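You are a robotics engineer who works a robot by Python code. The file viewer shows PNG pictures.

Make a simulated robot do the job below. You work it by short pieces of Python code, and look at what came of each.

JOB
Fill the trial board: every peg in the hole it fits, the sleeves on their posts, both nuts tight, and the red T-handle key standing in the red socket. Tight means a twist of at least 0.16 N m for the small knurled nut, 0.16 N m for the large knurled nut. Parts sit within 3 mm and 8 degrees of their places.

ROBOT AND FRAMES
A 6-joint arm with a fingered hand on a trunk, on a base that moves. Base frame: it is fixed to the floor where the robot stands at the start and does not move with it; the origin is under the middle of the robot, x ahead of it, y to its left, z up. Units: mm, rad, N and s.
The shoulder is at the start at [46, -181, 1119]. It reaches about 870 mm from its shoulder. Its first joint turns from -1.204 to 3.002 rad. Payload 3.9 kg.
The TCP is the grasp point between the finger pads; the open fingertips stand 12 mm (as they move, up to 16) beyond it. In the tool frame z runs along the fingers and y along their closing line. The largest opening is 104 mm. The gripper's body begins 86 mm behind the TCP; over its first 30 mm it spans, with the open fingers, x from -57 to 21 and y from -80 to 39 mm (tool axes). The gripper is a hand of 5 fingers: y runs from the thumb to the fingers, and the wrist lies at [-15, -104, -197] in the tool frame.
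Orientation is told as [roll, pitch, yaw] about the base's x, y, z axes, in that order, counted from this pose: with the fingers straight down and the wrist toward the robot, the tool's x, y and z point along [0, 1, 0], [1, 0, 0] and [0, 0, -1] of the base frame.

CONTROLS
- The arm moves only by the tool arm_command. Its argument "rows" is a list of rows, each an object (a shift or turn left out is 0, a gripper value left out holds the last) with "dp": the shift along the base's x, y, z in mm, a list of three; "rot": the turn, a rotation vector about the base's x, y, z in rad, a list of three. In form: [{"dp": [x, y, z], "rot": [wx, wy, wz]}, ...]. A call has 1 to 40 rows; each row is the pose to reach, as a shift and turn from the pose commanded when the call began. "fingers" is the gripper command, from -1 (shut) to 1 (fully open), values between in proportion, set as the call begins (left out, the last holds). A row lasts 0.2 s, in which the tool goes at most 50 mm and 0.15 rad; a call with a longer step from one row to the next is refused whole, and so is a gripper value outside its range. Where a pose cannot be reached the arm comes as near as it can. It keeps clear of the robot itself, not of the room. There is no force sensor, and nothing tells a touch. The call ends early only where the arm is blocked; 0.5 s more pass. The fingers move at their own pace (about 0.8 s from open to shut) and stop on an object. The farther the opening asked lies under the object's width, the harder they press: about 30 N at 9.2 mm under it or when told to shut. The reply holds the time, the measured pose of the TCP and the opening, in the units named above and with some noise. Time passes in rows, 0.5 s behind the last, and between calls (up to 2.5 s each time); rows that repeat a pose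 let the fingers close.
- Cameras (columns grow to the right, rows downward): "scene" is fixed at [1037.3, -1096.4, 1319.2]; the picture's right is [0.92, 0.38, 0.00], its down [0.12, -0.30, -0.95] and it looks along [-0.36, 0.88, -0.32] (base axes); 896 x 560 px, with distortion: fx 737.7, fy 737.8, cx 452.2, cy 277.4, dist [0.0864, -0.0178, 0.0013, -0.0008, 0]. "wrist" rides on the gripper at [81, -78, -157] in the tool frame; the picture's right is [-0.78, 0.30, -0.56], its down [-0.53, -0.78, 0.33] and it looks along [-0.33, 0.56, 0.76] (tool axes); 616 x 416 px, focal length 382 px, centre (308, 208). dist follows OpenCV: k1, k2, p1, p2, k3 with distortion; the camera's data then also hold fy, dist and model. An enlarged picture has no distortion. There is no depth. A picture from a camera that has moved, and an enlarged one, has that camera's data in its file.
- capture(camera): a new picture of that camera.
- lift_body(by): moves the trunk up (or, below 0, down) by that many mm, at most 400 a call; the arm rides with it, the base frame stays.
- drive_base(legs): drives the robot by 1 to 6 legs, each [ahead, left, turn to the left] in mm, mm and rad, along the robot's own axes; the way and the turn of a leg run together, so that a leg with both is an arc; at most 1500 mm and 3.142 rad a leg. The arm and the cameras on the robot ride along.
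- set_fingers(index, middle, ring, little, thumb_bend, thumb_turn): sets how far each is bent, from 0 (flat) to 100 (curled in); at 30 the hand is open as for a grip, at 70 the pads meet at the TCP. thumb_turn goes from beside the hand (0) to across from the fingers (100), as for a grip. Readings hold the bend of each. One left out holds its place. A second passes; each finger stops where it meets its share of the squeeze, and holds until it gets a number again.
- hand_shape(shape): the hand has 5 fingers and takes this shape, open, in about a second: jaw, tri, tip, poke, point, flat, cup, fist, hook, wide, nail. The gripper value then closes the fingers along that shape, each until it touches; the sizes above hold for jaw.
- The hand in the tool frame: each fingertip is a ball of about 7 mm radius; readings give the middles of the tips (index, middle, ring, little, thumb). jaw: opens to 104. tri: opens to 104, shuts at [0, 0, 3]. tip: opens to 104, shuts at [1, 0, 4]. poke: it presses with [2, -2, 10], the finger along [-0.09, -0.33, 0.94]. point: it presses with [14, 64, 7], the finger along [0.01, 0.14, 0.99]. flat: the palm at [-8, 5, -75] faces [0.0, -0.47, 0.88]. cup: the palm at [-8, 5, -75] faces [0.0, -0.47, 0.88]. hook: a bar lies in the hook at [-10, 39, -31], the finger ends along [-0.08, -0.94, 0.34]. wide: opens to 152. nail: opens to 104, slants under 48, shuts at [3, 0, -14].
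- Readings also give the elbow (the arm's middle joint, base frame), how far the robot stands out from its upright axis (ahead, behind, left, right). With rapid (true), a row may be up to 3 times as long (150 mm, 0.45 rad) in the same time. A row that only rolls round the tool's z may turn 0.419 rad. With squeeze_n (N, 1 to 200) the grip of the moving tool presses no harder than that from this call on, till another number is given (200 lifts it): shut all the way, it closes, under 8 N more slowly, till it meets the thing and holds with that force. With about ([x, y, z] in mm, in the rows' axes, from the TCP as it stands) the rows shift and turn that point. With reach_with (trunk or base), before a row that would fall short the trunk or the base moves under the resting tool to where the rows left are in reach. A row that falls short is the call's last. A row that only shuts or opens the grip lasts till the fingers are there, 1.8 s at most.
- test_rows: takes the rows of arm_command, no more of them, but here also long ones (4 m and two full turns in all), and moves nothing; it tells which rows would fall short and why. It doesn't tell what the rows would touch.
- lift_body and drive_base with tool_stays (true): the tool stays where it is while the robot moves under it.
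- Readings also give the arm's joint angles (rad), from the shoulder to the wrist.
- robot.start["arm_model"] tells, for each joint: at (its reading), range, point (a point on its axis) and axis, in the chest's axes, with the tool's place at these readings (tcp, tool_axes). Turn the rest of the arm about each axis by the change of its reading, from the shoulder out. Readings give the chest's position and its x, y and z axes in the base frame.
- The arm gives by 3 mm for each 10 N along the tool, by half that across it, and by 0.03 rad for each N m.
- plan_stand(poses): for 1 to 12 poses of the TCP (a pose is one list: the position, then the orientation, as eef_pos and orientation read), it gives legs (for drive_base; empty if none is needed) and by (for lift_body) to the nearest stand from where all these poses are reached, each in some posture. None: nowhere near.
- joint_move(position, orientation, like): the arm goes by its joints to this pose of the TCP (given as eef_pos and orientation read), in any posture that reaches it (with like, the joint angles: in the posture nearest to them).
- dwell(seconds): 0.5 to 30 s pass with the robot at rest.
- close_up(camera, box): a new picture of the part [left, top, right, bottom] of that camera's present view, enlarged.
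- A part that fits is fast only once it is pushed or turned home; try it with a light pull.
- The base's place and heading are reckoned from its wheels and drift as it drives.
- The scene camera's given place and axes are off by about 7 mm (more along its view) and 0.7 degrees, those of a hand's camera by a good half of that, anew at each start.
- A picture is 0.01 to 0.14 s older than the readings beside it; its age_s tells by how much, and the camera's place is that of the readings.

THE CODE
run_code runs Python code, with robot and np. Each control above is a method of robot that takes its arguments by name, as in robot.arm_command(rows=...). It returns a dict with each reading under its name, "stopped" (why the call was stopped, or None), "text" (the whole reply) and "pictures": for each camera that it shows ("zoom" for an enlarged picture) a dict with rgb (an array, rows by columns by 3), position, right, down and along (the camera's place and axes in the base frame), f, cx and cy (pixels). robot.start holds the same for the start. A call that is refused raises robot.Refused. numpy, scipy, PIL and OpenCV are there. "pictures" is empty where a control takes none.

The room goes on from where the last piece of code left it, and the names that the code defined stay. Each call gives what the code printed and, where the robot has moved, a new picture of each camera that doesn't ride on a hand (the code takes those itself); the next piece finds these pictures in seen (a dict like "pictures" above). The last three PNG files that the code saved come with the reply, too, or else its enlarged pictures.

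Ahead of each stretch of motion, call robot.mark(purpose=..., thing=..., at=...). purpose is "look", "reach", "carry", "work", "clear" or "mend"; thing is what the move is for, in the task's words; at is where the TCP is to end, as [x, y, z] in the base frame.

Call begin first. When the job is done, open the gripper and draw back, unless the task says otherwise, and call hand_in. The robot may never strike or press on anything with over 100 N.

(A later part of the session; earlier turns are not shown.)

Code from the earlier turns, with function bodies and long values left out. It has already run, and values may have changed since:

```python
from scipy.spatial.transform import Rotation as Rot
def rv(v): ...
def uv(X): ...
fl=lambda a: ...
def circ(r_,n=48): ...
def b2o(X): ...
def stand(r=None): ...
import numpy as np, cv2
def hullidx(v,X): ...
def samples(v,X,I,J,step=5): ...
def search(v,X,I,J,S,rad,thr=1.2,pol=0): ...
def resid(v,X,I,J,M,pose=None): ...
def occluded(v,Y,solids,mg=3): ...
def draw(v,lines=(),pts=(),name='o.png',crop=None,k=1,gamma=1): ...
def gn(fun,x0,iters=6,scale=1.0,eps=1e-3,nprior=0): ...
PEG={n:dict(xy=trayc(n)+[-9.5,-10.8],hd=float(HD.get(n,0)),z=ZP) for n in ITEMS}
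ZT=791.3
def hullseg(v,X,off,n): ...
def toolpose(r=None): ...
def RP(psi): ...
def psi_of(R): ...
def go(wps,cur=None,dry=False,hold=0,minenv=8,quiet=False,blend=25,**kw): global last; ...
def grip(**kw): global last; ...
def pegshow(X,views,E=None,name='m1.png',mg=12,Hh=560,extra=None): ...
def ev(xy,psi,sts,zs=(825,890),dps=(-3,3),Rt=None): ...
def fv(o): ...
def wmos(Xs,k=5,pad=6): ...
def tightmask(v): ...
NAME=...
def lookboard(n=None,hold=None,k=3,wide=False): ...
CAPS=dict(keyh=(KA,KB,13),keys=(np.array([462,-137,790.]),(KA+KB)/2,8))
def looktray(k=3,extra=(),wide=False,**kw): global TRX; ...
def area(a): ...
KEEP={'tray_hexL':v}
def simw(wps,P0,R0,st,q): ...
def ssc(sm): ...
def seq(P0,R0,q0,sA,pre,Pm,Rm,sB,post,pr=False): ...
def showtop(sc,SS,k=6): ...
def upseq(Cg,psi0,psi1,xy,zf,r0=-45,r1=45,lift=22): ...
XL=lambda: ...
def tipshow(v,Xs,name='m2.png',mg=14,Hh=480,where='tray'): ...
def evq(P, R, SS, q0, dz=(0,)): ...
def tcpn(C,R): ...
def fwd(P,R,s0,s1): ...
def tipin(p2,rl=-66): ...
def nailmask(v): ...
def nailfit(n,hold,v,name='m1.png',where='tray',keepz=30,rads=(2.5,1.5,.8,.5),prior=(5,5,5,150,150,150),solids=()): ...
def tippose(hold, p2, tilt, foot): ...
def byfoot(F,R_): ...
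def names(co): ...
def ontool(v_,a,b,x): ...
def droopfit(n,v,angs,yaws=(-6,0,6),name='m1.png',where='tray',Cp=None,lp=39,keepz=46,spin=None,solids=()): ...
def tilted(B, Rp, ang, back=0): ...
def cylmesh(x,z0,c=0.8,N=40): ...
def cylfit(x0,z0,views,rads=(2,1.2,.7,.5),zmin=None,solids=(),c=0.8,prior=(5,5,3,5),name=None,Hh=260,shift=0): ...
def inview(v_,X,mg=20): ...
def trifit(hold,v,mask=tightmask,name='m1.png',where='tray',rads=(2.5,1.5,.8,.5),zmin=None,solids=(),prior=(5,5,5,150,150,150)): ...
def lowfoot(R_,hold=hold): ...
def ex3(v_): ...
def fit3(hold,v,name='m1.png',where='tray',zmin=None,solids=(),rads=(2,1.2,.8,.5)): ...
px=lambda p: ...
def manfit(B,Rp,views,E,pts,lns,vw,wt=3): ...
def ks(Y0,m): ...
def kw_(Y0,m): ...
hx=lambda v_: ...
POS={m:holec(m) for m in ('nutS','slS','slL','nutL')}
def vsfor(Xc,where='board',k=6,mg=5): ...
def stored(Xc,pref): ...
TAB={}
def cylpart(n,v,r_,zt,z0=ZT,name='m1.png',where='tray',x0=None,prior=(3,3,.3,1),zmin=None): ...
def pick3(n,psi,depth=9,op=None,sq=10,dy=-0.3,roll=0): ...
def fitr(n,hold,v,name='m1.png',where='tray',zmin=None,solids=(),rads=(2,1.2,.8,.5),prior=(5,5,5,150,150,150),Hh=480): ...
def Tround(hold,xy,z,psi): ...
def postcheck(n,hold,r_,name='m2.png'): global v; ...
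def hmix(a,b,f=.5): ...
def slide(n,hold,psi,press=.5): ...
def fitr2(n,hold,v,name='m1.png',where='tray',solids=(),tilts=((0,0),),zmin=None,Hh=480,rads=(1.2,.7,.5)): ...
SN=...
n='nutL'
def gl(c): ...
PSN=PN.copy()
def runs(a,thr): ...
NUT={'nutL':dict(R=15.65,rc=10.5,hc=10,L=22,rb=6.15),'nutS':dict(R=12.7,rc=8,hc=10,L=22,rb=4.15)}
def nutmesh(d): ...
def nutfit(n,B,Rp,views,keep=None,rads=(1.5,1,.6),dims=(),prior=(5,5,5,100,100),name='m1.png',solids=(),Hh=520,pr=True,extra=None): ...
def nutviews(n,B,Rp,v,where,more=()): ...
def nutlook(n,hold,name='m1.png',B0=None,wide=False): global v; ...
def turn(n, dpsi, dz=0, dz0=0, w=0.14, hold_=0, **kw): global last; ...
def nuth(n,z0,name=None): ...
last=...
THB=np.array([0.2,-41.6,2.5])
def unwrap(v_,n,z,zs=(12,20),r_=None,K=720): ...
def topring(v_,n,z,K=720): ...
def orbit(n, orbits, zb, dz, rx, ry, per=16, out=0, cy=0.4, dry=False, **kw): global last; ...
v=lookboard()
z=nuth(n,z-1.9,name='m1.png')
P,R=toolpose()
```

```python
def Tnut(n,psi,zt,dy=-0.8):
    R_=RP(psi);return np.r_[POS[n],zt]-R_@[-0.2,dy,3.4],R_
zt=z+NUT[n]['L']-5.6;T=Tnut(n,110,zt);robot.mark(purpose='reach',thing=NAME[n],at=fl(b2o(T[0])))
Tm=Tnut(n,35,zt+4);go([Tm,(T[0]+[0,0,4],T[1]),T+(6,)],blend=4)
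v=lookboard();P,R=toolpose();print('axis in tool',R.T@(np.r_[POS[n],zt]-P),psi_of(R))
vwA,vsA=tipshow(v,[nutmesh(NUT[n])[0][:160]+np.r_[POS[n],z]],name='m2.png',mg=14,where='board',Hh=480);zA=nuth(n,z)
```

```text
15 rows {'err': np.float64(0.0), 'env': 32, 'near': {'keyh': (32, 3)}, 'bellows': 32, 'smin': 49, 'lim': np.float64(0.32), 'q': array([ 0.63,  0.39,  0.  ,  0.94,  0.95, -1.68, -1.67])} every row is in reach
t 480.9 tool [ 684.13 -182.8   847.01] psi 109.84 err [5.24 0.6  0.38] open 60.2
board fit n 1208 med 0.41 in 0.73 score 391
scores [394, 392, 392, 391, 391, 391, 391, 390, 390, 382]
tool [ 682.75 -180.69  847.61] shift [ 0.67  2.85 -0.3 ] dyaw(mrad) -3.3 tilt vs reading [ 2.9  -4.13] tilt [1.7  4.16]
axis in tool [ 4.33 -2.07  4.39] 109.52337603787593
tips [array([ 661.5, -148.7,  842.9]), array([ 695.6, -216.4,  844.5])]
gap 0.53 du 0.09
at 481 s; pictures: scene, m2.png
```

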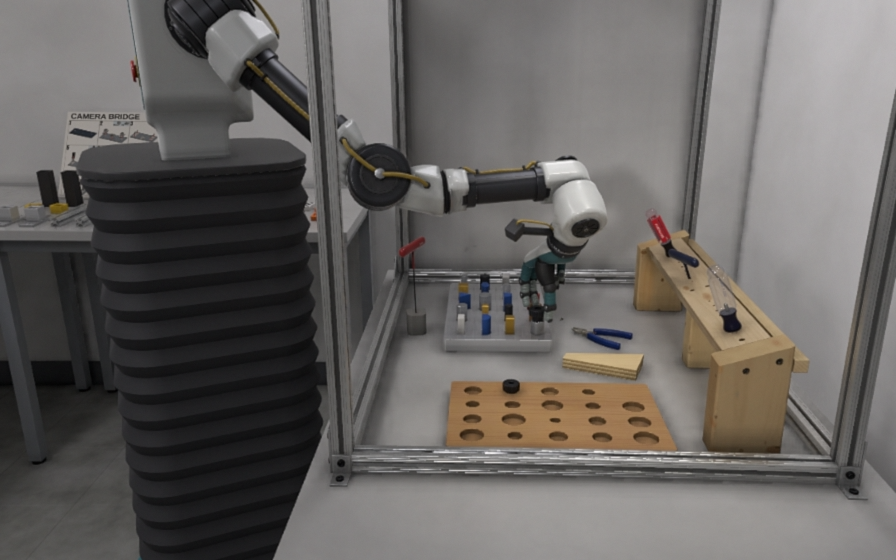

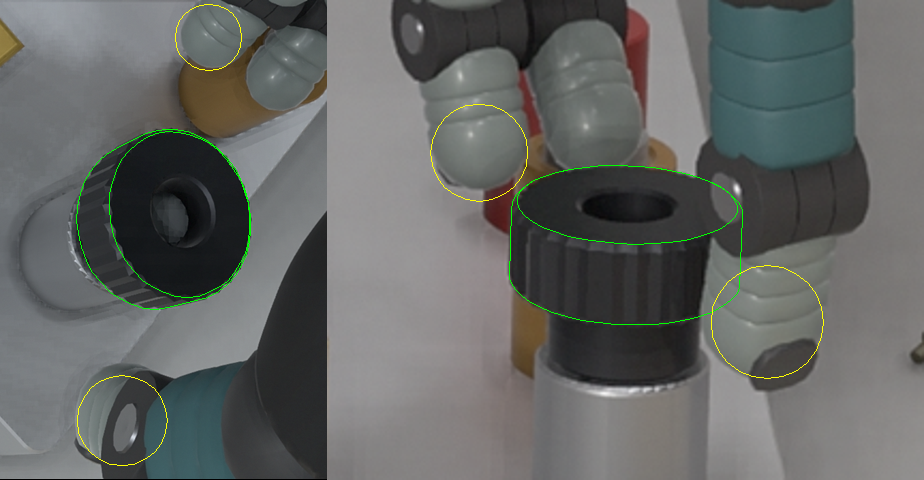

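```python
T=Tnut(n,110,zt);go([T+(8,)],fingers=fv(42),quiet=True)
robot.mark(purpose='work',thing=NAME[n],at=fl(b2o(T[0])))
grip(fingers=-1,squeeze_n=30)
v=lookboard();P,R=toolpose();print('axis in tool',R.T@(np.r_[POS[n],zt]-P),psi_of(R));psiA=psi_of(R)
vwB,vsB=tipshow(v,[nutmesh(NUT[n])[0][:160]+np.r_[POS[n],z]],name='m2.png',mg=14,where='board',Hh=480)
```

```text
t 481.6 tool [ 680.79 -182.25  846.51] psi 110.11 err [ 1.9   1.14 -0.12] open 48.6
t 483.3 open 21.4 [63.0, 62.0, 99.0, 100.0, 60.0, 100.0] [[9.5, 16.7, 4.3], [-8.0, 18.5, 4.0], [1.1, -21.2, 2.6]] None
board fit n 1212 med 0.43 in 0.74 score 384
scores [390, 388, 388, 387, 386, 386, 385, 385, 384, 384]
tool [ 678.23 -184.28  846.02] shift [-0.05 -2.22  0.15] dyaw(mrad) -1.3 tilt vs reading [-1.44 -4.16] tilt [-0.76 -0.46]
axis in tool [-1.13 -0.2   2.79] 110.01545546316976
tips [array([ 663.6, -171.8,  841.8]), array([ 684.4, -204.6,  843.4])]
at 483 s; pictures: scene, m2.png
```

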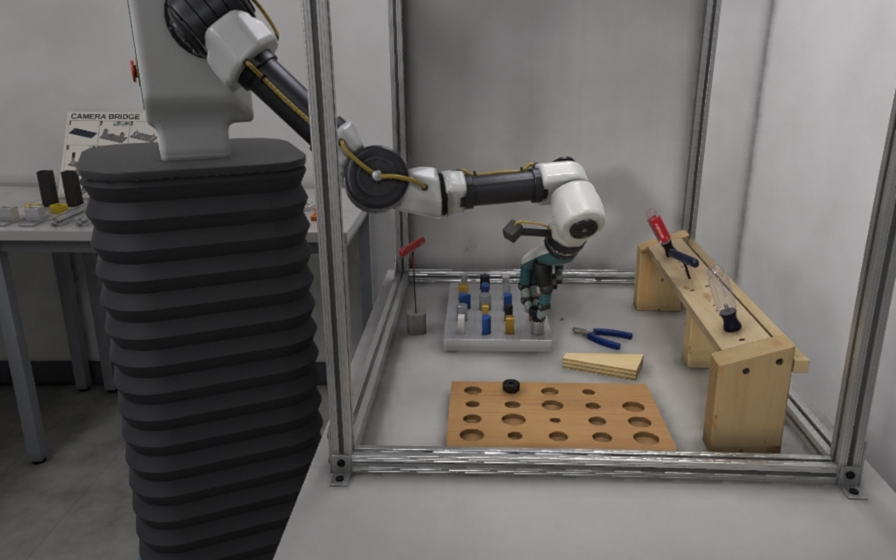

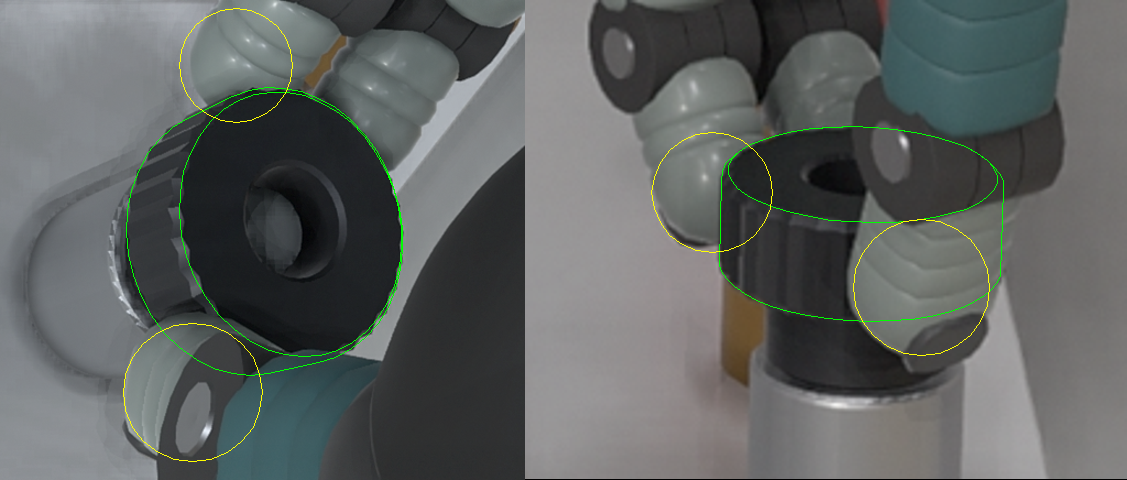

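```python
def phase(v_,n,z,NT=29):
    A=topring(v_,n,z);K=A.shape[1];an=np.arange(K)*2*np.pi/K;c=np.arctan2(*(v_.C[:2]-POS[n])[::-1]);far=np.cos(an-c)<-.1
    br=A[:3].mean(0)>A[-3:].mean(0)+25;s_=(A<(A[:3].mean(0)+A[-3:].mean(0))/2).sum(0).astype(float)
    from scipy.ndimage import uniform_filter1d as uf
    s_-=uf(s_,int(round(K/NT)),mode='wrap');m=far&(uf(br*1.,25,mode='wrap')>.95);c_=(s_*m*np.exp(-1j*NT*an)).sum()
    return round(float(np.degrees(-np.angle(c_))/NT%(360/NT)),2),round(abs(c_)/max(m.sum(),1),2),int(m.sum())
def nutstate(n,z,NT,name='m2.png'):
    global v
    v=lookboard();P,R=toolpose();z=nuth(n,z);vw_,vs_=tipshow(v,[nutmesh(NUT[n])[0][:160]+np.r_[POS[n],z]],name=name,mg=14,where='board',Hh=480)
    print('psi',round(psi_of(R),2),'axis in tool',R.T@(np.r_[POS[n],z+16.2]-P),'phase',phase(vw_,n,z,NT),'period',round(360/NT,2));return z,vw_,vs_
print(phase(vwA,n,zA),phase(vwB,n,zA))
turn(n,-60,dz=-.2);z,vwC,vsC=nutstate(n,zA,29)
```

```text
(5.44, np.float64(0.73), 273) (5.48, np.float64(0.6), 281)
t 485.6 psi 51.2 err [-1.5  2.  -0.4] open 18.3 [[9.8, 13.3, 3.2], [-8.8, 19.7, 4.5], [-8.1, -20.0, 2.0]] 
board fit n 807 med 0.36 in 0.69 score 329
scores [333, 331, 330, 330, 329, 329, 319, 198, 157, 134]
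tool [ 674.26 -181.26  845.27] shift [-1.32  0.16 -0.43] dyaw(mrad) 2.5 tilt vs reading [-1.67 -1.66] tilt [2.4  3.33]
gap 0.35 du 0.09
tips [array([ 675. , -164.7,  842.2]), array([ 668.1, -201.9,  843.2])]
psi 51.22 axis in tool [-5.74  0.98  2.21] phase (3.89, np.float64(0.82), 161) period 12.41
at 486 s; pictures: scene, m2.png
```

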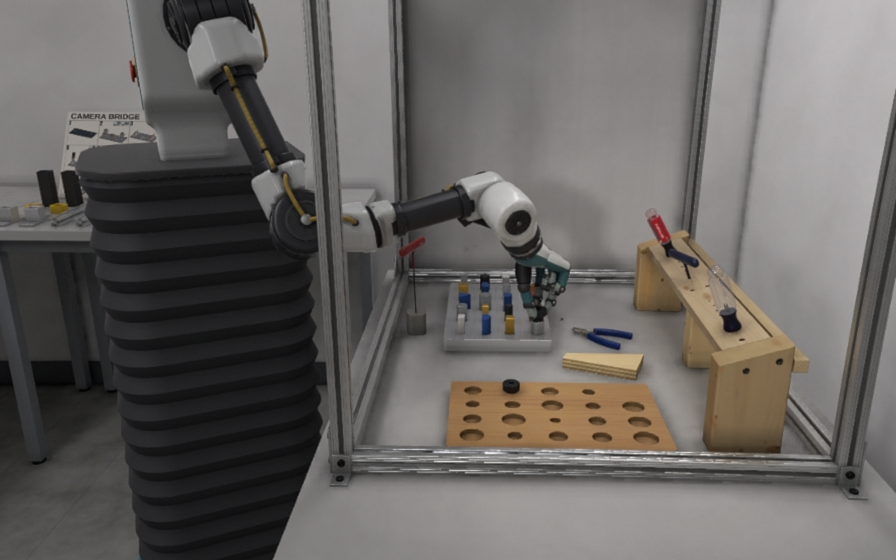

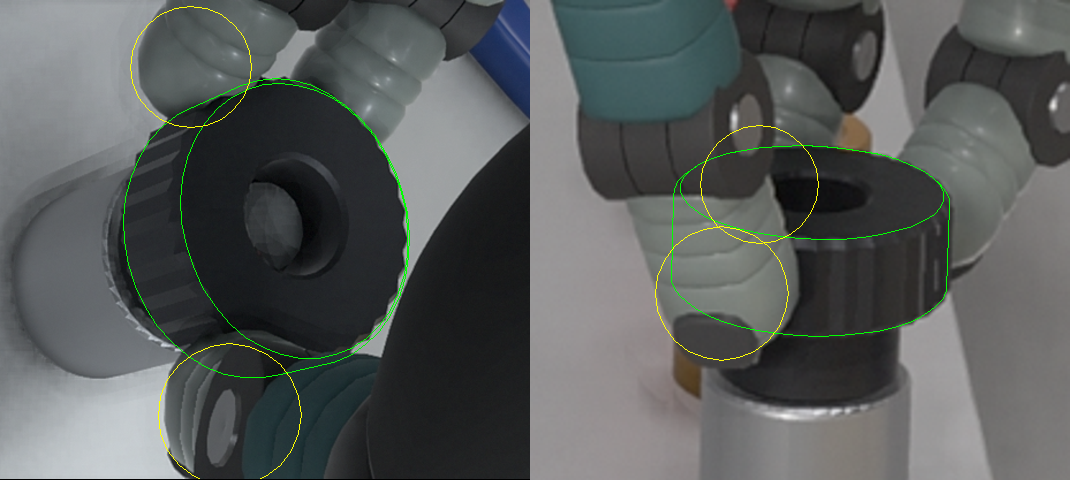

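```python
P1,R1=toolpose();robot.mark(purpose='clear',thing=NAME[n],at=fl(b2o(P1+[0,0,25])))
grip(fingers=fv(42));z,vwD,vsD=nutstate(n,z,29);P2,R2=toolpose()
print('spring-back',P2-P1,np.degrees(Rot.from_matrix(R2@R1.T).as_rotvec()),'torque',Rot.from_matrix(R2@R1.T).as_rotvec()[2]/.03)
Xm=nutmesh(NUT[n])[0]+np.r_[POS[n],z];vs=vsfor(Xm,mg=6);pp=vs.pr(Xm);draw(vs,[],[],name='m1.png',crop=(*(pp.min(0)-30),*(pp.max(0)+50)),k=5,gamma=.55)
```

```text
t 487.5 open 40.8 [54.0, 54.0, 95.0, 96.0, 55.0, 100.0] [[9.2, 28.1, 3.5], [-8.3, 28.0, 4.2], [-0.8, -29.3, 2.9]] None
board fit n 838 med 0.38 in 0.68 score 339
scores [341, 341, 341, 340, 339, 338, 337, 333, 225, 122]
tool [ 678.28 -182.28  845.7 ] shift [-0.31 -0.87  0.37] dyaw(mrad) -2.2 tilt vs reading [-1.22 -1.66] tilt [4.1  1.77]
gap 0.4 du 0.13
tips [array([ 689.2, -154.8,  842.3]), array([ 660.1, -205.3,  842.7])]
psi 50.14 axis in tool [-1.98 -0.71  2.6 ] phase (4.15, np.float64(0.89), 337) period 12.41
spring-back [ 4.02 -1.02  0.43] [-0.11 -0.09 -1.07] torque -0.6248118332592226
at 488 s; pictures: scene, m2.png, m1.png
```

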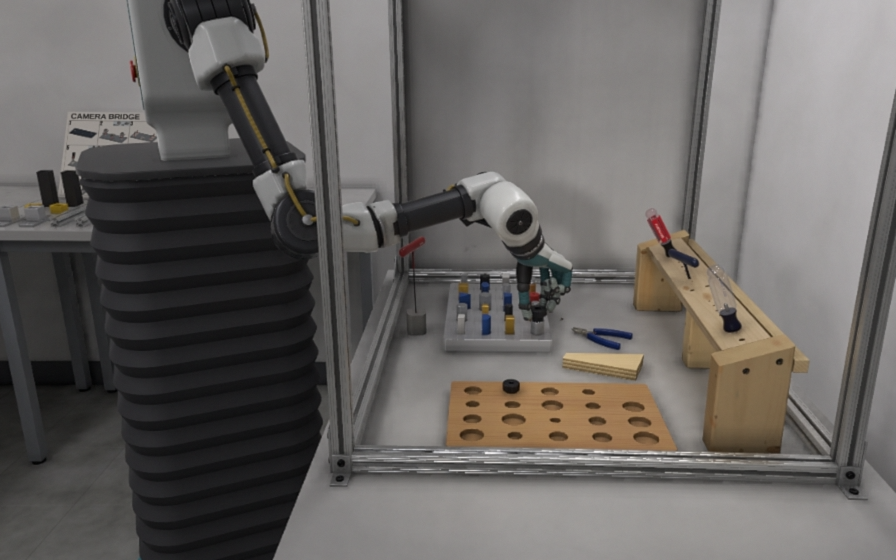

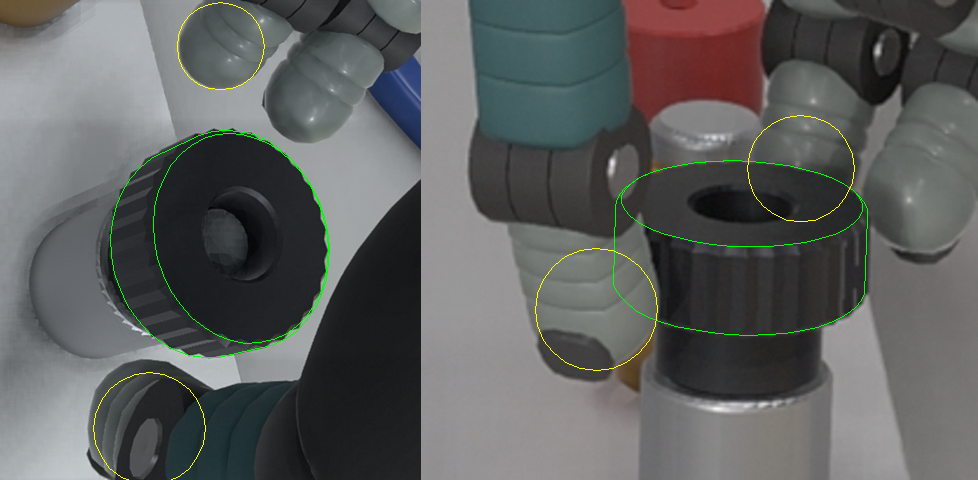

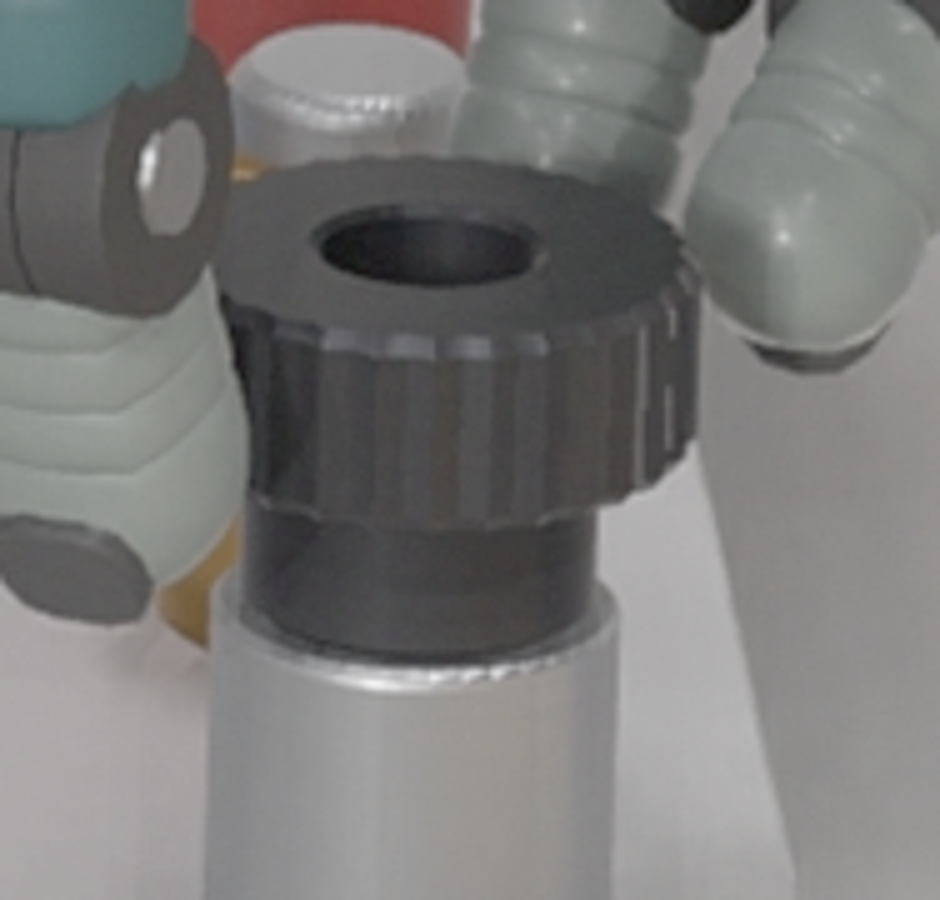

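```python
KEEP['board_nutL']=v;DONE={'nutL':z};print(CAPS)
KX=np.array([[441,-168,960],[471,-80,960],[464,-136,780],[490,-136,780],[440,-136,780]],float);vk=vsfor(KX,'board',5,15);draw(vk,[],[],name='m1.png',k=1.2,gamma=.8)
for k in KEEP:
    v_=KEEP[k];o=[]
    for p in ([456,-124,944],[441,-168,944],[471,-80,944],[460,-130,902],[464,-136,819]):
        p=np.array([p],float);pp=v_.pr(p)[0];ok=((p[0]-v_.C)@v_.A[2]>50) and 0<pp[0]<v_.w and 0<pp[1]<v_.h and not v_.mask[int(pp[1]),int(pp[0])];o.append(int(ok))
    if sum(o)>1: print(k,o,v_.C.round())
draw(KEEP['board_D'],[],[],name='m2.png',k=.8,gamma=.7)
```

```text
{'keyh': (array([ 441.12, -167.56,  944.  ]), array([470.78, -79.51, 944.  ]), 13), 'keys': (array([ 462., -137.,  790.]), array([ 455.95, -123.53,  944.  ]), 8)}
board_D [0, 1, 0, 0, 1] [ 680. -290. 1026.]
board_D2 [1, 1, 1, 0, 0] [ 665. -294.  991.]
board_trap [0, 0, 1, 1, 1] [ 713. -171. 1027.]
board_tri [1, 0, 1, 1, 1] [ 500. -173. 1006.]
at 488 s; pictures: m1.png, m2.png
```

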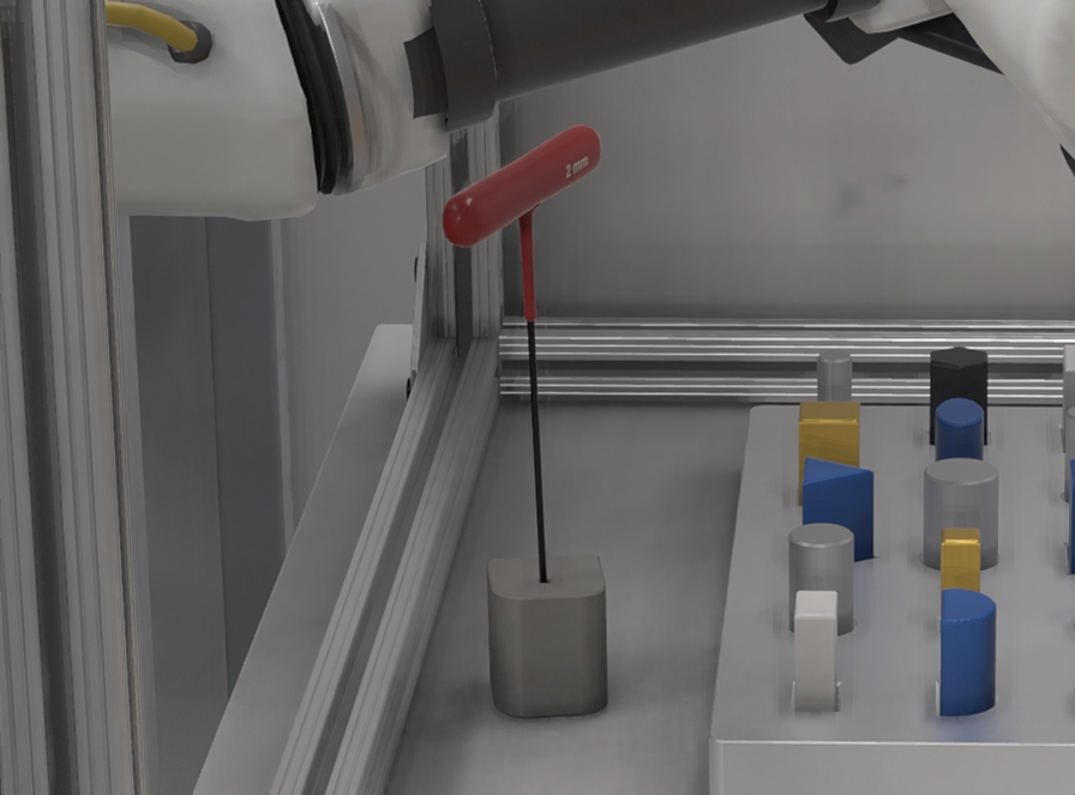

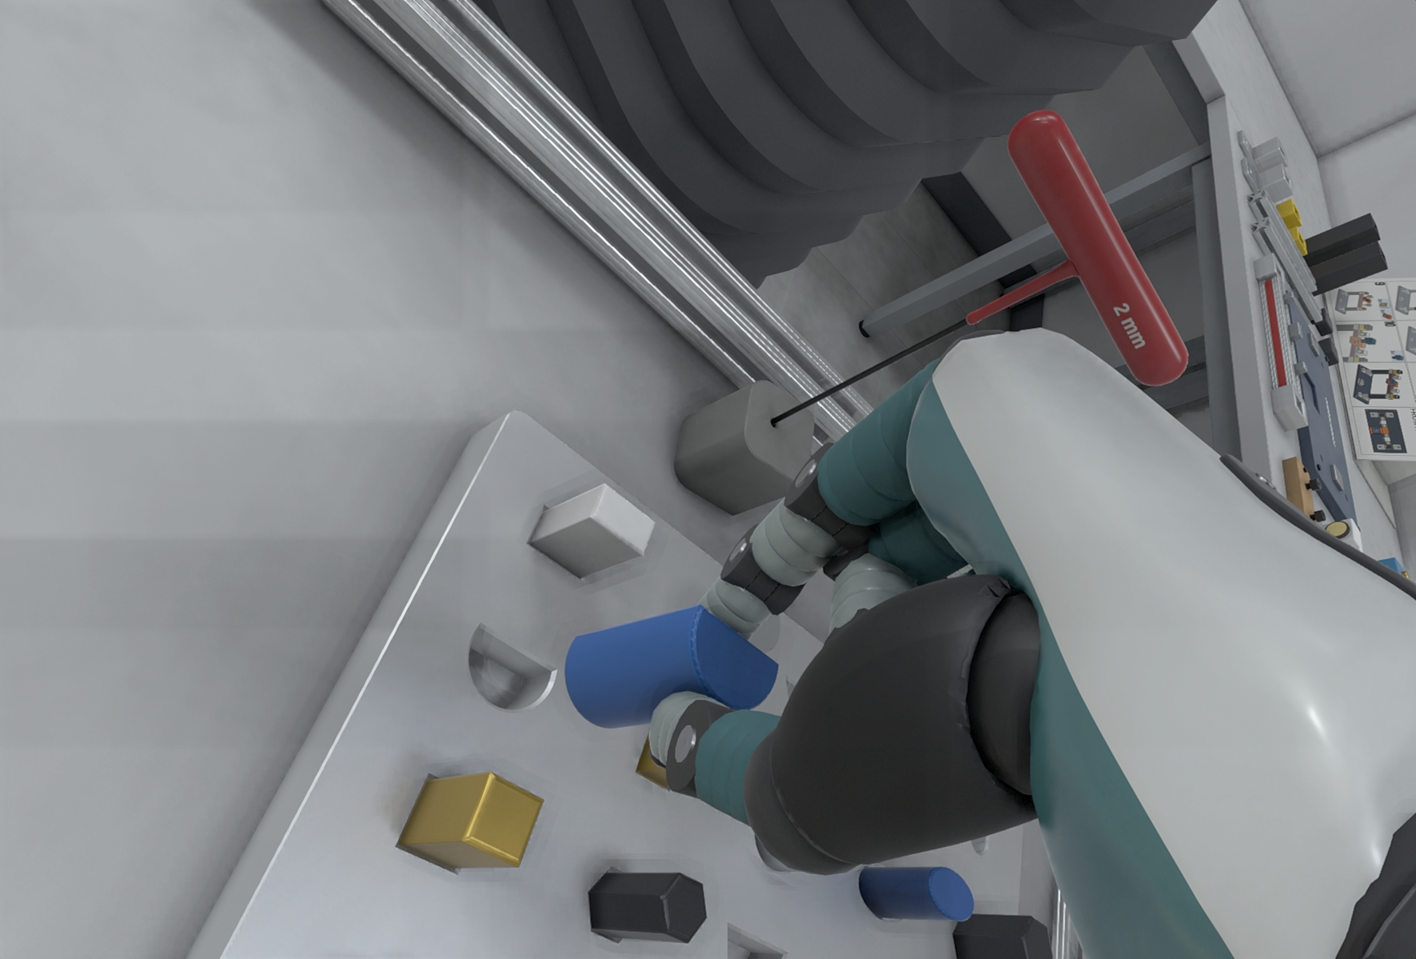

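```python
from scipy.optimize import least_squares
def tri3(obs,x0):
    r_=least_squares(lambda x:np.concatenate([v_.pr(x[None])[0]-np.array(p) for v_,p in obs]),np.array(x0,float));return r_.x,np.abs(r_.fun).max().round(1)
vD=KEEP['board_D'];K3={}
for nm,a,b,x0 in (('near',(465,220),(1038,140),(445,-160,944)),('far',(581,147),(1160,355),(470,-90,944)),('slv',(530,320),(970,320),(460,-130,902)),('hole',(544,581),(773,422),(464,-136,819))):
    K3[nm],e=tri3([(vk,np.array(a)/1.2),(vD,np.array(b)/.8)],x0);print(nm,K3[nm],e)
def capsule(hl,r_,N=24,M=7):
    th=np.linspace(0,np.pi/2,M);c=circ(1,N);o=[]
    for sg in (1,-1):
        for t in th: o.append(np.c_[np.full(N,sg*(hl+r_*np.sin(t))),c*max(r_*np.cos(t),.05)])
    return np.vstack(o)
def tube(z0,z1,r0,r1,N=16): return np.vstack([np.c_[circ(r0,N),np.full(N,z0)],np.c_[circ(r1,N),np.full(N,z1)]])
KEY=dict(hl=36.,r=8.5,ls=42.,L=150.)
def keymesh(d,zend=None):
    A=capsule(d['hl'],d['r']);S_=tube(-14,-d['ls'],2.3,1.8);H=tube(-d['ls']-2,-(zend or d['L']),1.1,1.1)
    return np.vstack([A,S_,H]),[(0,len(A)),(len(A),len(S_)),(len(A)+len(S_),len(H))]
def keyfit(C,Rk,views,rads=(3,2,1.2,.7,.5),dims=(),zend=None,keep=None,prior=(10,10,10,200,200,300),name='m1.png',Hh=600,solids=()):
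    d=dict(KEY);C0_,R0=C.copy(),Rk.copy()
    for rad in rads:
        Xm,parts=keymesh(d,zend);X=Xm@Rk.T+C;E=[]
        for k,v_ in enumerate(views):
            o=[(np.zeros(0,int),np.zeros(0,int),np.zeros((0,2)),np.zeros(0))]
            for pi,(off,cnt) in enumerate(parts):
                if ((X[off:off+cnt]-v_.C)@v_.A[2]).min()<40: continue
                I,J=hullseg(v_,X,off,cnt)
                if pi: m=np.abs(Xm[I,2]-Xm[J,2])>5;I,J=I[m],J[m]
                if not len(I): continue
                I,J,S=samples(v_,X,I,J,4)
                if not len(I): continue
                Y0=Xm[I]+(Xm[J]-Xm[I])*S[:,None];Y=Y0@Rk.T+C;M,ok,w_=search(v_,X,I,J,S,(rad if pi==0 else min(rad,1.0))*v_.ppm(Y.mean(0)),thr=.8)
                if pi==0: ok&=~((np.abs(Y0[:,0])<7)&(Y0[:,2]<0))
                else: ok&=~occluded(v_,Y,[X[:parts[0][1]]],3)
                if keep and keep[k] is not None: ok&=keep[k](Y0,v_.pr(Y))
                if len(solids): ok&=~occluded(v_,Y,solids,3)
                o.append((I[ok],J[ok],M[ok],w_[ok]))
            E.append(tuple(np.concatenate(a) for a in zip(*o)))
        def mk(x):
            dd=dict(d)
            for i,k_ in enumerate(dims): dd[k_]=d[k_]+x[6+i]
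            return dd,C+x[:3],rv(x[3:6]/1000)@Rk
        def fun(x):
            dd,C_,R_=mk(x);X=keymesh(dd,zend)[0]@R_.T+C_
            return np.concatenate([resid(v_,X,I,J,M)*w_/.6 for v_,(I,J,M,w_) in zip(views,E) if len(I)]+[np.r_[C_-C0_,Rot.from_matrix(R_@R0.T).as_rotvec()*1000]/np.array(prior),x[6:]/3])
        x,sd=gn(fun,np.zeros(6+len(dims)),4,1.5,nprior=6+len(dims));d,C,Rk=mk(x)
    Xm,parts=keymesh(d,zend);X=Xm@Rk.T+C
    print('key',C,'axis',Rk[:2,2]*1000,'hd',round(np.degrees(np.arctan2(Rk[1,0],Rk[0,0])),1),{k_:round(d[k_],2) for k_ in dims},'n',[len(e[0]) for e in E],'med',[round(float(np.median(np.abs(resid(v_,X,*e[:3])))),2) for v_,e in zip(views,E) if len(e[0])],'sd',sd[:6])
    def ex(v_):
        o=[]
        for off,cnt in parts[1:]:
            Z=X[off:off+cnt]
            if ((Z-v_.C)@v_.A[2]).min()>40: hh=hullidx(v_,Z);o.append((v_.pr(Z)[np.r_[hh,hh[0]]],'cyan'))
        return o
    if name: pegshow(X[:parts[0][1]],views,E,name,Hh=Hh,mg=6,extra=ex)
    return C,Rk,d
Ck=(K3['near']+K3['far'])/2;zk=Ck-K3['hole'];print('shaft above holder',np.linalg.norm(zk));zk/=np.linalg.norm(zk);xk=K3['far']-K3['near'];print(np.linalg.norm(xk)/2,xk@zk);xk-=zk*(xk@zk);xk/=np.linalg.norm(xk)
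KEY['hl']=np.linalg.norm(K3['far']-K3['near'])/2;KEY['ls']=np.linalg.norm(Ck-K3['slv'])
Ck,Rk,d=keyfit(Ck,np.c_[xk,np.cross(zk,xk),zk],[vk,vD,KEEP['board_D2']],dims=('hl','r'),zend=120)
```

```text
near [ 442.61 -169.6   945.26] 0.6
far [ 471.91 -107.49  949.75] 1.1
slv [ 457.68 -135.59  904.09] 0.1
hole [ 460.01 -132.33  818.37] 0.9
shaft above holder 129.31436250262507
34.41046948850939 0.8791939241029101
key [ 456.12 -136.52  946.38] axis [-28.18 -30.33] hd 67.6 {'hl': np.float64(35.68), 'r': np.float64(7.59)} n [196, 210, 237] med [0.37, 0.48, 0.55] sd [0.04 0.04 0.01 0.57 0.57 1.92]
at 488 s; pictures: m1.png
```

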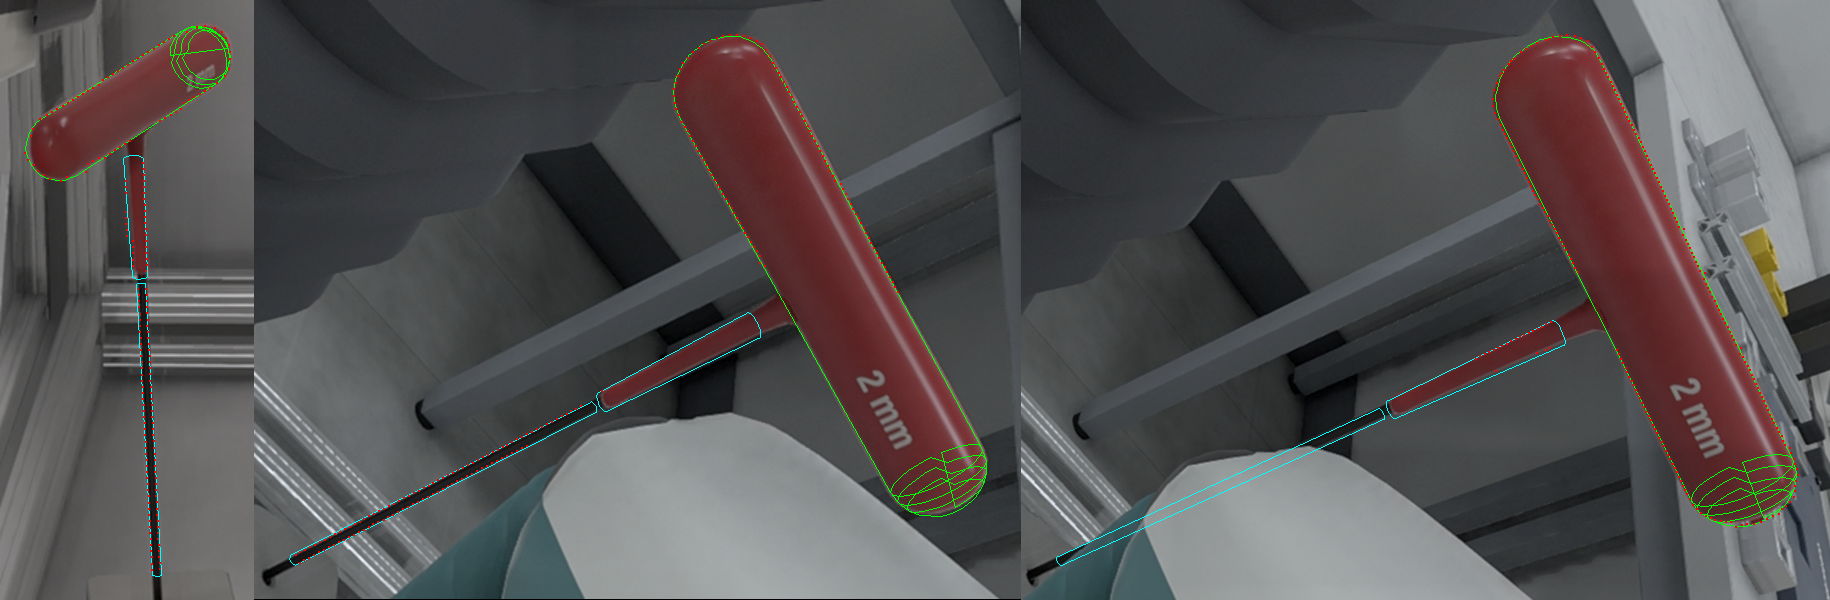

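```python
KEY.update(hl=35.7,r=7.6);CAPS['keyh']=(Ck-Rk[:,0]*38,Ck+Rk[:,0]*38,12);CAPS['keys']=(Ck-Rk[:,2]*150,Ck.copy(),8)
s0=stand();print(s0)
print('pick nutS here',[(p_,round(ev(PEG['nutS']['xy'],p_,[s0],zs=(806,865),dps=(0,))[0])) for p_ in range(-105,121,15)])
TAB['nutS']=np.array([ev(POS['nutS'],p_,SN,zs=(845,),dps=(0,)) for p_ in PSN])
rr=np.array([runs(TAB['nutS'][:,i],20) for i in range(len(SN))])
sv=dict(CAPS);CAPS.clear()
kp_=np.array([ev(Ck[:2],p_,SN,zs=(948,1000),dps=(0,)) for p_ in (-22.4,157.6)])
kq=np.array([ev(POS['sock'],p_,SN,zs=(960,1020),dps=(0,)) for p_ in PSN]);CAPS.update(sv)
print('key pick',showtop(kp_[0],SN),showtop(kp_[1],SN))
ok=np.where((kp_.max(0)>18)&(kq.max(0)>20))[0];print(len(ok))
for i in ok[np.argsort(-rr[ok,0],kind='stable')][:16]: print(SN[i],'nut range',rr[i],'key pick',kp_[:,i].round(),'place',PSN[kq[:,i]>20].tolist())
ii=np.where(rr[:,0]>=80)[0];dd=np.maximum(np.linalg.norm(SN[ii,:2]-s0[:2],axis=1)/250,np.abs(SN[ii,2]-s0[2])/35);print([(SN[i].tolist(),rr[i].tolist(),kp_[:,i].round().tolist()) for i in ii[np.argsort(dd)][:10]])
```

```text
[ 96.67 -85.45  24.28]
pick nutS here [(-105, 17), (-90, 43), (-75, 62), (-60, 61), (-45, 56), (-30, 50), (-15, 43), (0, 34), (15, 22), (30, 2), (45, -12), (60, -13), (75, 0), (90, 19), (105, 3), (120, -99)]
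key pick ([([45, 120, 10], 22), ([45, 60, 20], 18), ([45, 80, 15], 16), ([45, 100, 15], 15), ([75, 120, 10], 14), ([45, 40, 25], 13)], 1) ([([75, -260, 55], 30), ([45, -260, 55], 30), ([45, -200, 50], 29), ([45, -240, 55], 27), ([100, -260, 55], 26), ([75, -160, 45], 25)], 14)
20
[  45 -260   55] nut range [50 20 70] key pick [-112.   30.] place [-40, -30, -20, -10, 0, 10, 20, 30, 40, 50, 60, 70, 80, 90, 100, 110, 120]
[  45 -100   40] nut range [50 40 90] key pick [-94.  21.] place [-50, -40, -30, -20, -10, 0, 10, 20, 30, 40, 50, 60, 70, 80, 90, 100, 110]
[ 45 -40  35] nut range [50 40 90] key pick [-33.  19.] place [-50, -40, -30, -20, -10, 0, 10, 20, 30, 40, 50, 60, 70, 80, 90, 100, 110]
[ 120 -260   55] nut range [ 40  70 110] key pick [-112.   20.] place [10, 20, 30, 40, 50, 60, 70, 80, 90, 100, 110, 120, 130]
[  45 -240   55] nut range [30 50 80] key pick [-112.   27.] place [-40, -30, -20, -10, 0, 10, 20, 30, 40, 50, 60, 70, 80, 90, 100, 110, 120, 130]
[  45 -200   50] nut range [30 50 80] key pick [-112.   29.] place [-40, -30, -20, -10, 0, 10, 20, 30, 40, 50, 60, 70, 80, 90, 100, 110, 120]
[  45 -180   50] nut range [30 60 90] key pick [-111.   20.] place [-40, -30, -20, -10, 0, 10, 20, 30, 40, 50, 60, 70, 80, 90, 100, 110, 120]
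[  45 -140   45] nut range [30 60 90] key pick [-107.   22.] place [-40, -30, -20, -10, 0, 10, 20, 30, 40, 50, 60, 70, 80, 90, 100, 110, 120]
[45 60 20] nut range [30 40 70] key pick [ 18. -99.] place [-80, -70, -60, -50, -20, -10, 0, 10, 20, 30, 40, 50, 60, 70, 80, 90]
[  75 -260   55] nut range [30 60 90] key pick [-112.   30.] place [-30, -20, -10, 0, 10, 20, 30, 40, 50, 60, 70, 80, 90, 100, 110, 120, 130]
[  75 -200   50] nut range [ 30  70 100] key pick [-112.   24.] place [-30, -20, -10, 0, 10, 20, 30, 40, 50, 60, 70, 80, 90, 100, 110, 120]
[ 100 -260   55] nut range [ 30  70 100] key pick [-112.   26.] place [0, 10, 20, 30, 40, 50, 60, 70, 80, 90, 100, 110, 120, 130]
[ 100 -240   55] nut range [ 30  70 100] key pick [-112.   21.] place [-10, 0, 10, 20, 30, 40, 50, 60, 70, 80, 90, 100, 110, 120, 130]
[ 100 -200   50] nut range [ 30  80 110] key pick [-112.   20.] place [0, 10, 20, 30, 40, 50, 60, 70, 80, 90, 100, 110, 120, 130]
[ 100 -160   45] nut range [ 30  80 110] key pick [-112.   20.] place [10, 20, 30, 40, 50, 60, 70, 80, 90, 100, 110, 120]
[ 120 -240   55] nut range [ 30  80 110] key pick [-112.   19.] place [0, 10, 20, 30, 40, 50, 60, 70, 80, 90, 100, 110, 120, 130]
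[([45, 40, 40], [80, 20, 100], [-99.0, -99.0]), ([75, 60, 45], [80, 40, 120], [-99.0, -99.0]), ([100, 60, 45], [100, 40, 140], [-99.0, -99.0]), ([100, 40, 45], [90, 50, 140], [-99.0, -99.0]), ([100, 20, 45], [80, 60, 140], [-99.0, -99.0]), ([120, 0, 45], [80, 70, 150], [-99.0, -99.0]), ([120, 40, 45], [90, 60, 150], [-99.0, -99.0]), ([120, 20, 45], [90, 60, 150], [-99.0, -99.0]), ([136, 0, 45], [80, 70, 150], [-99.0, -99.0]), ([136, 20, 45], [90, 60, 150], [-99.0, -99.0])]
at 488 s; pictures: none, as the robot has not moved
```

```python
P,R=toolpose();q0=np.array(last['joint angles']);xy=PEG['nutS']['xy']
ii=np.where((rr[:,1]<=30)&(rr[:,2]>=90))[0];dd=np.maximum(np.linalg.norm(SN[ii,:2]-s0[:2],axis=1)/250,np.abs(SN[ii,2]-s0[2])/35);cand=ii[np.argsort(dd)][:22]
for psi in (0,10):
  a=simw([(np.r_[P[:2],872],R),(np.r_[xy,845],RP(psi)),(np.r_[xy,806],RP(psi))],P,R,s0,q0);print(psi,round(ssc(a)),a['near'])
  for i in cand:
    sB=SN[i];p2=min(rr[i,2],120)
    sc,o=seq(np.r_[xy,830],RP(psi),a['q'],s0,[(np.r_[xy,885],RP(psi))],np.r_[POS['nutS'],885],RP(p2),sB,[(np.r_[POS['nutS'],850],RP(p2)),(np.r_[POS['nutS'],845],RP(40))]);print(sB.tolist(),rr[i,1:].tolist(),round(sc),end=' | ')
  print()
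```

```text
0 51 {}
[45, -20, 35] [30, 90] 23 | [45, 0, 35] [20, 90] 22 | [45, 20, 35] [20, 90] 23 | [45, 40, 30] [20, 90] 30 | [45, 40, 35] [20, 90] 24 | [45, 40, 40] [20, 100] 21 | [45, 60, 35] [20, 90] 26 | [45, 60, 30] [20, 90] 31 | [45, 60, 40] [20, 100] 24 | [45, 60, 45] [20, 100] 15 | [75, 80, 25] [30, 100] 26 | [75, 80, 45] [30, 120] -21 | [45, 80, 40] [20, 100] 23 | [45, 80, 35] [20, 90] 28 | [45, 80, 30] [20, 90] 30 | [45, 80, 45] [20, 100] 7 | [45, 80, 50] [20, 110] -35 | [75, 80, 50] [20, 130] -39 | [45, 40, 50] [30, 110] 0 | [45, 60, 50] [20, 110] -28 | [75, 60, 50] [30, 130] -31 | [100, 60, 50] [30, 150] -33 | 
10 43 {}
[45, -20, 35] [30, 90] 22 | [45, 0, 35] [20, 90] 21 | [45, 20, 35] [20, 90] 20 | [45, 40, 30] [20, 90] 20 | [45, 40, 35] [20, 90] 19 | [45, 40, 40] [20, 100] 15 | [45, 60, 35] [20, 90] 17 | [45, 60, 30] [20, 90] 19 | [45, 60, 40] [20, 100] 14 | [45, 60, 45] [20, 100] 8 | [75, 80, 25] [30, 100] 19 | [75, 80, 45] [30, 120] -24 | [45, 80, 40] [20, 100] 13 | [45, 80, 35] [20, 90] 16 | [45, 80, 30] [20, 90] 18 | [45, 80, 45] [20, 100] 3 | [45, 80, 50] [20, 110] -36 | [75, 80, 50] [20, 130] -39 | [45, 40, 50] [30, 110] -23 | [45, 60, 50] [20, 110] -29 | [75, 60, 50] [30, 130] -33 | [100, 60, 50] [30, 150] -34 |
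at 488 s; pictures: none, as the robot has not moved
```

```python
SK=np.array([(ub,vb,h_) for ub in (-15,0,15,30,45,60) for vb in range(-120,81,20) for h_ in np.arange(20,50.1,2.5)]);print(len(SK))
TN=np.array([ev(POS['nutS'],p_,SK,zs=(845,),dps=(0,)) for p_ in PSN]);rk=np.array([runs(TN[:,i],18) for i in range(len(SK))])
sv=dict(CAPS);CAPS.clear()
kp_=np.array([ev(Ck[:2],p_,SK,zs=(948,1010),dps=(0,)) for p_ in (-22.4,157.6)])
kq=np.array([ev(POS['sock'],p_,SK,zs=(960,1020),dps=(0,)) for p_ in PSN]);CAPS.update(sv)
ok=np.where((kp_.max(0)>20)&(kq.max(0)>20)&(rk[:,0]>=50))[0];print(len(ok))
for i in ok[np.argsort(-rk[ok,0]-kp_[:,ok].max(0)*.3,kind='stable')][:20]: print(SK[i],'nut range',rk[i],'key pick',kp_[:,i].round(),'place',PSN[kq[:,i]>20][[0,-1]].tolist())
```

```text
858
12
[  30.  -120.    42.5] nut range [70 10 80] key pick [-78.  23.] place [-50, 120]
[  15.  -100.    42.5] nut range [70 10 80] key pick [-26.  22.] place [-50, 110]
[   0.  -100.    42.5] nut range [60 10 70] key pick [-7. 24.] place [-60, 100]
[   0. -120.   45.] nut range [60 10 70] key pick [-13.  24.] place [-60, 100]
[ 15. -80.  40.] nut range [60 10 70] key pick [-18.  22.] place [-60, 110]
[  45.  -120.    42.5] nut range [60 30 90] key pick [-103.   22.] place [-50, 120]
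[  0. -60.  40.] nut range [60 10 70] key pick [ 9. 21.] place [-60, 100]
[ 30.  -60.   37.5] nut range [60 20 80] key pick [-27.  21.] place [-50, 110]
[ -15. -120.   45.] nut range [50 10 60] key pick [ 5. 26.] place [-70, 90]
[-15.  -80.   42.5] nut range [50 10 60] key pick [ 5. 23.] place [-70, 90]
[  0.  -20.   32.5] nut range [50 10 60] key pick [ 22. -99.] place [-80, 90]
[  45. -100.   40.] nut range [50 40 90] key pick [-95.  21.] place [-50, 110]
at 488 s; pictures: none, as the robot has not moved
```

```python
for sB in ((30,-120,42.5),(25,-110,42),(30,-100,41),(30,-60,37.5),(30,-85,40)):
    print(sB,[round(ev(POS['nutS'],p_,[sB],zs=(845,),dps=(0,))[0]) for p_ in range(0,101,10)],end=' ')
    for psi in (-15,0):
        a=simw([(np.r_[P[:2],872],R),(np.r_[xy,845],RP(psi)),(np.r_[xy,806],RP(psi))],P,R,s0,q0)
        sc,o=seq(np.r_[xy,830],RP(psi),a['q'],s0,[(np.r_[xy,885],RP(psi))],np.r_[POS['nutS'],885],RP(80),sB,[(np.r_[POS['nutS'],850],RP(80)),(np.r_[POS['nutS'],845],RP(15))]);print('carry',psi,round(sc),end=' ')
    for po in (15,30,45):
        ey=np.array([np.cos(np.radians(po)),np.sin(np.radians(po))]);print('orb',po,round(min(ev(POS['nutS']+ey*38+c_,po,[sB],zs=(846,),dps=(0,))[0] for c_ in circ(17,8))),end=' ')
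    sv=dict(CAPS);CAPS.clear();print('key',round(ev(Ck[:2],157.6,[sB],zs=(948,1010),dps=(0,))[0]));CAPS.update(sv)
```

```text
(30, -120, 42.5) [4, 19, 22, 27, 27, 26, 30, 38, 27, 4, -99] carry -15 20 carry 0 20 orb 15 0 orb 30 18 orb 45 24 key 23
(25, -110, 42) [4, 19, 24, 30, 29, 28, 32, 40, 24, -1, -99] carry -15 22 carry 0 22 orb 15 0 orb 30 18 orb 45 22 key 25
(30, -100, 41) [4, 17, 21, 27, 27, 26, 29, 37, 29, 8, -99] carry -15 18 carry 0 18 orb 15 0 orb 30 18 orb 45 30 key 24
(30, -60, 37.5) [4, 14, 19, 26, 30, 28, 30, 37, 30, 9, -99] carry -15 16 carry 0 16 orb 15 0 orb 30 18 orb 45 34 key 21
(30, -85, 40) [4, 16, 20, 27, 27, 26, 28, 36, 30, 10, -99] carry -15 18 carry 0 18 orb 15 0 orb 30 18 orb 45 32 key 22
at 488 s; pictures: none, as the robot has not moved
```

```python
n='nutS';area('tray');P,R=toolpose();robot.mark(purpose='reach',thing=NAME[n],at=fl(b2o(np.r_[xy,806])))
go([(P+[0,0,12],R,14),(np.r_[P[:2],876],R),(np.r_[xy+[12,50],862],RP(10)),(np.r_[xy,842],RP(0))])
v=looktray(wide=True);KEEP['tray_nutS']=v
Xc=cylmesh(np.r_[xy,12.8,807.3],ZT);vw=wmos(Xc,6,8);vw.C,vw.A=v.C.copy(),v.A.copy();tightmask(vw);vs=vsfor(Xc,'tray')
x=cylfit(np.r_[xy,12.7,807.3],795.5,[vw,vs],c=.6,name='m1.png',Hh=500,rads=(1.5,1,.7))
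```

```text
10 rows {'err': np.float64(0.0), 'env': 56, 'near': {}, 'bellows': 64, 'smin': 70, 'lim': np.float64(0.72), 'q': array([-0.38,  0.84,  0.  ,  1.73,  0.34, -0.79,  0.79])} every row is in reach
t 490.5 tool [ 629.51 -394.02  842.9 ] psi 0.39 err [ 1.12 -1.58  0.9 ] open 40.8
tray fit (222, np.float64(0.35), np.float64(0.87)) [120, 120, 120, 120, 118, 118, 109, 102, 82]
tool [ 629.91 -392.75  841.98] shift [ 1.21  0.24 -0.66] dyaw(mrad) -2.6 tilt vs reading [-4.54  0.58] tilt [ 0.17 -6.8 ]
[ 628.45 -392.15   12.8   807.08] n [203, 58] med [1.49, 0.29]
at 491 s; pictures: scene, m1.png
```

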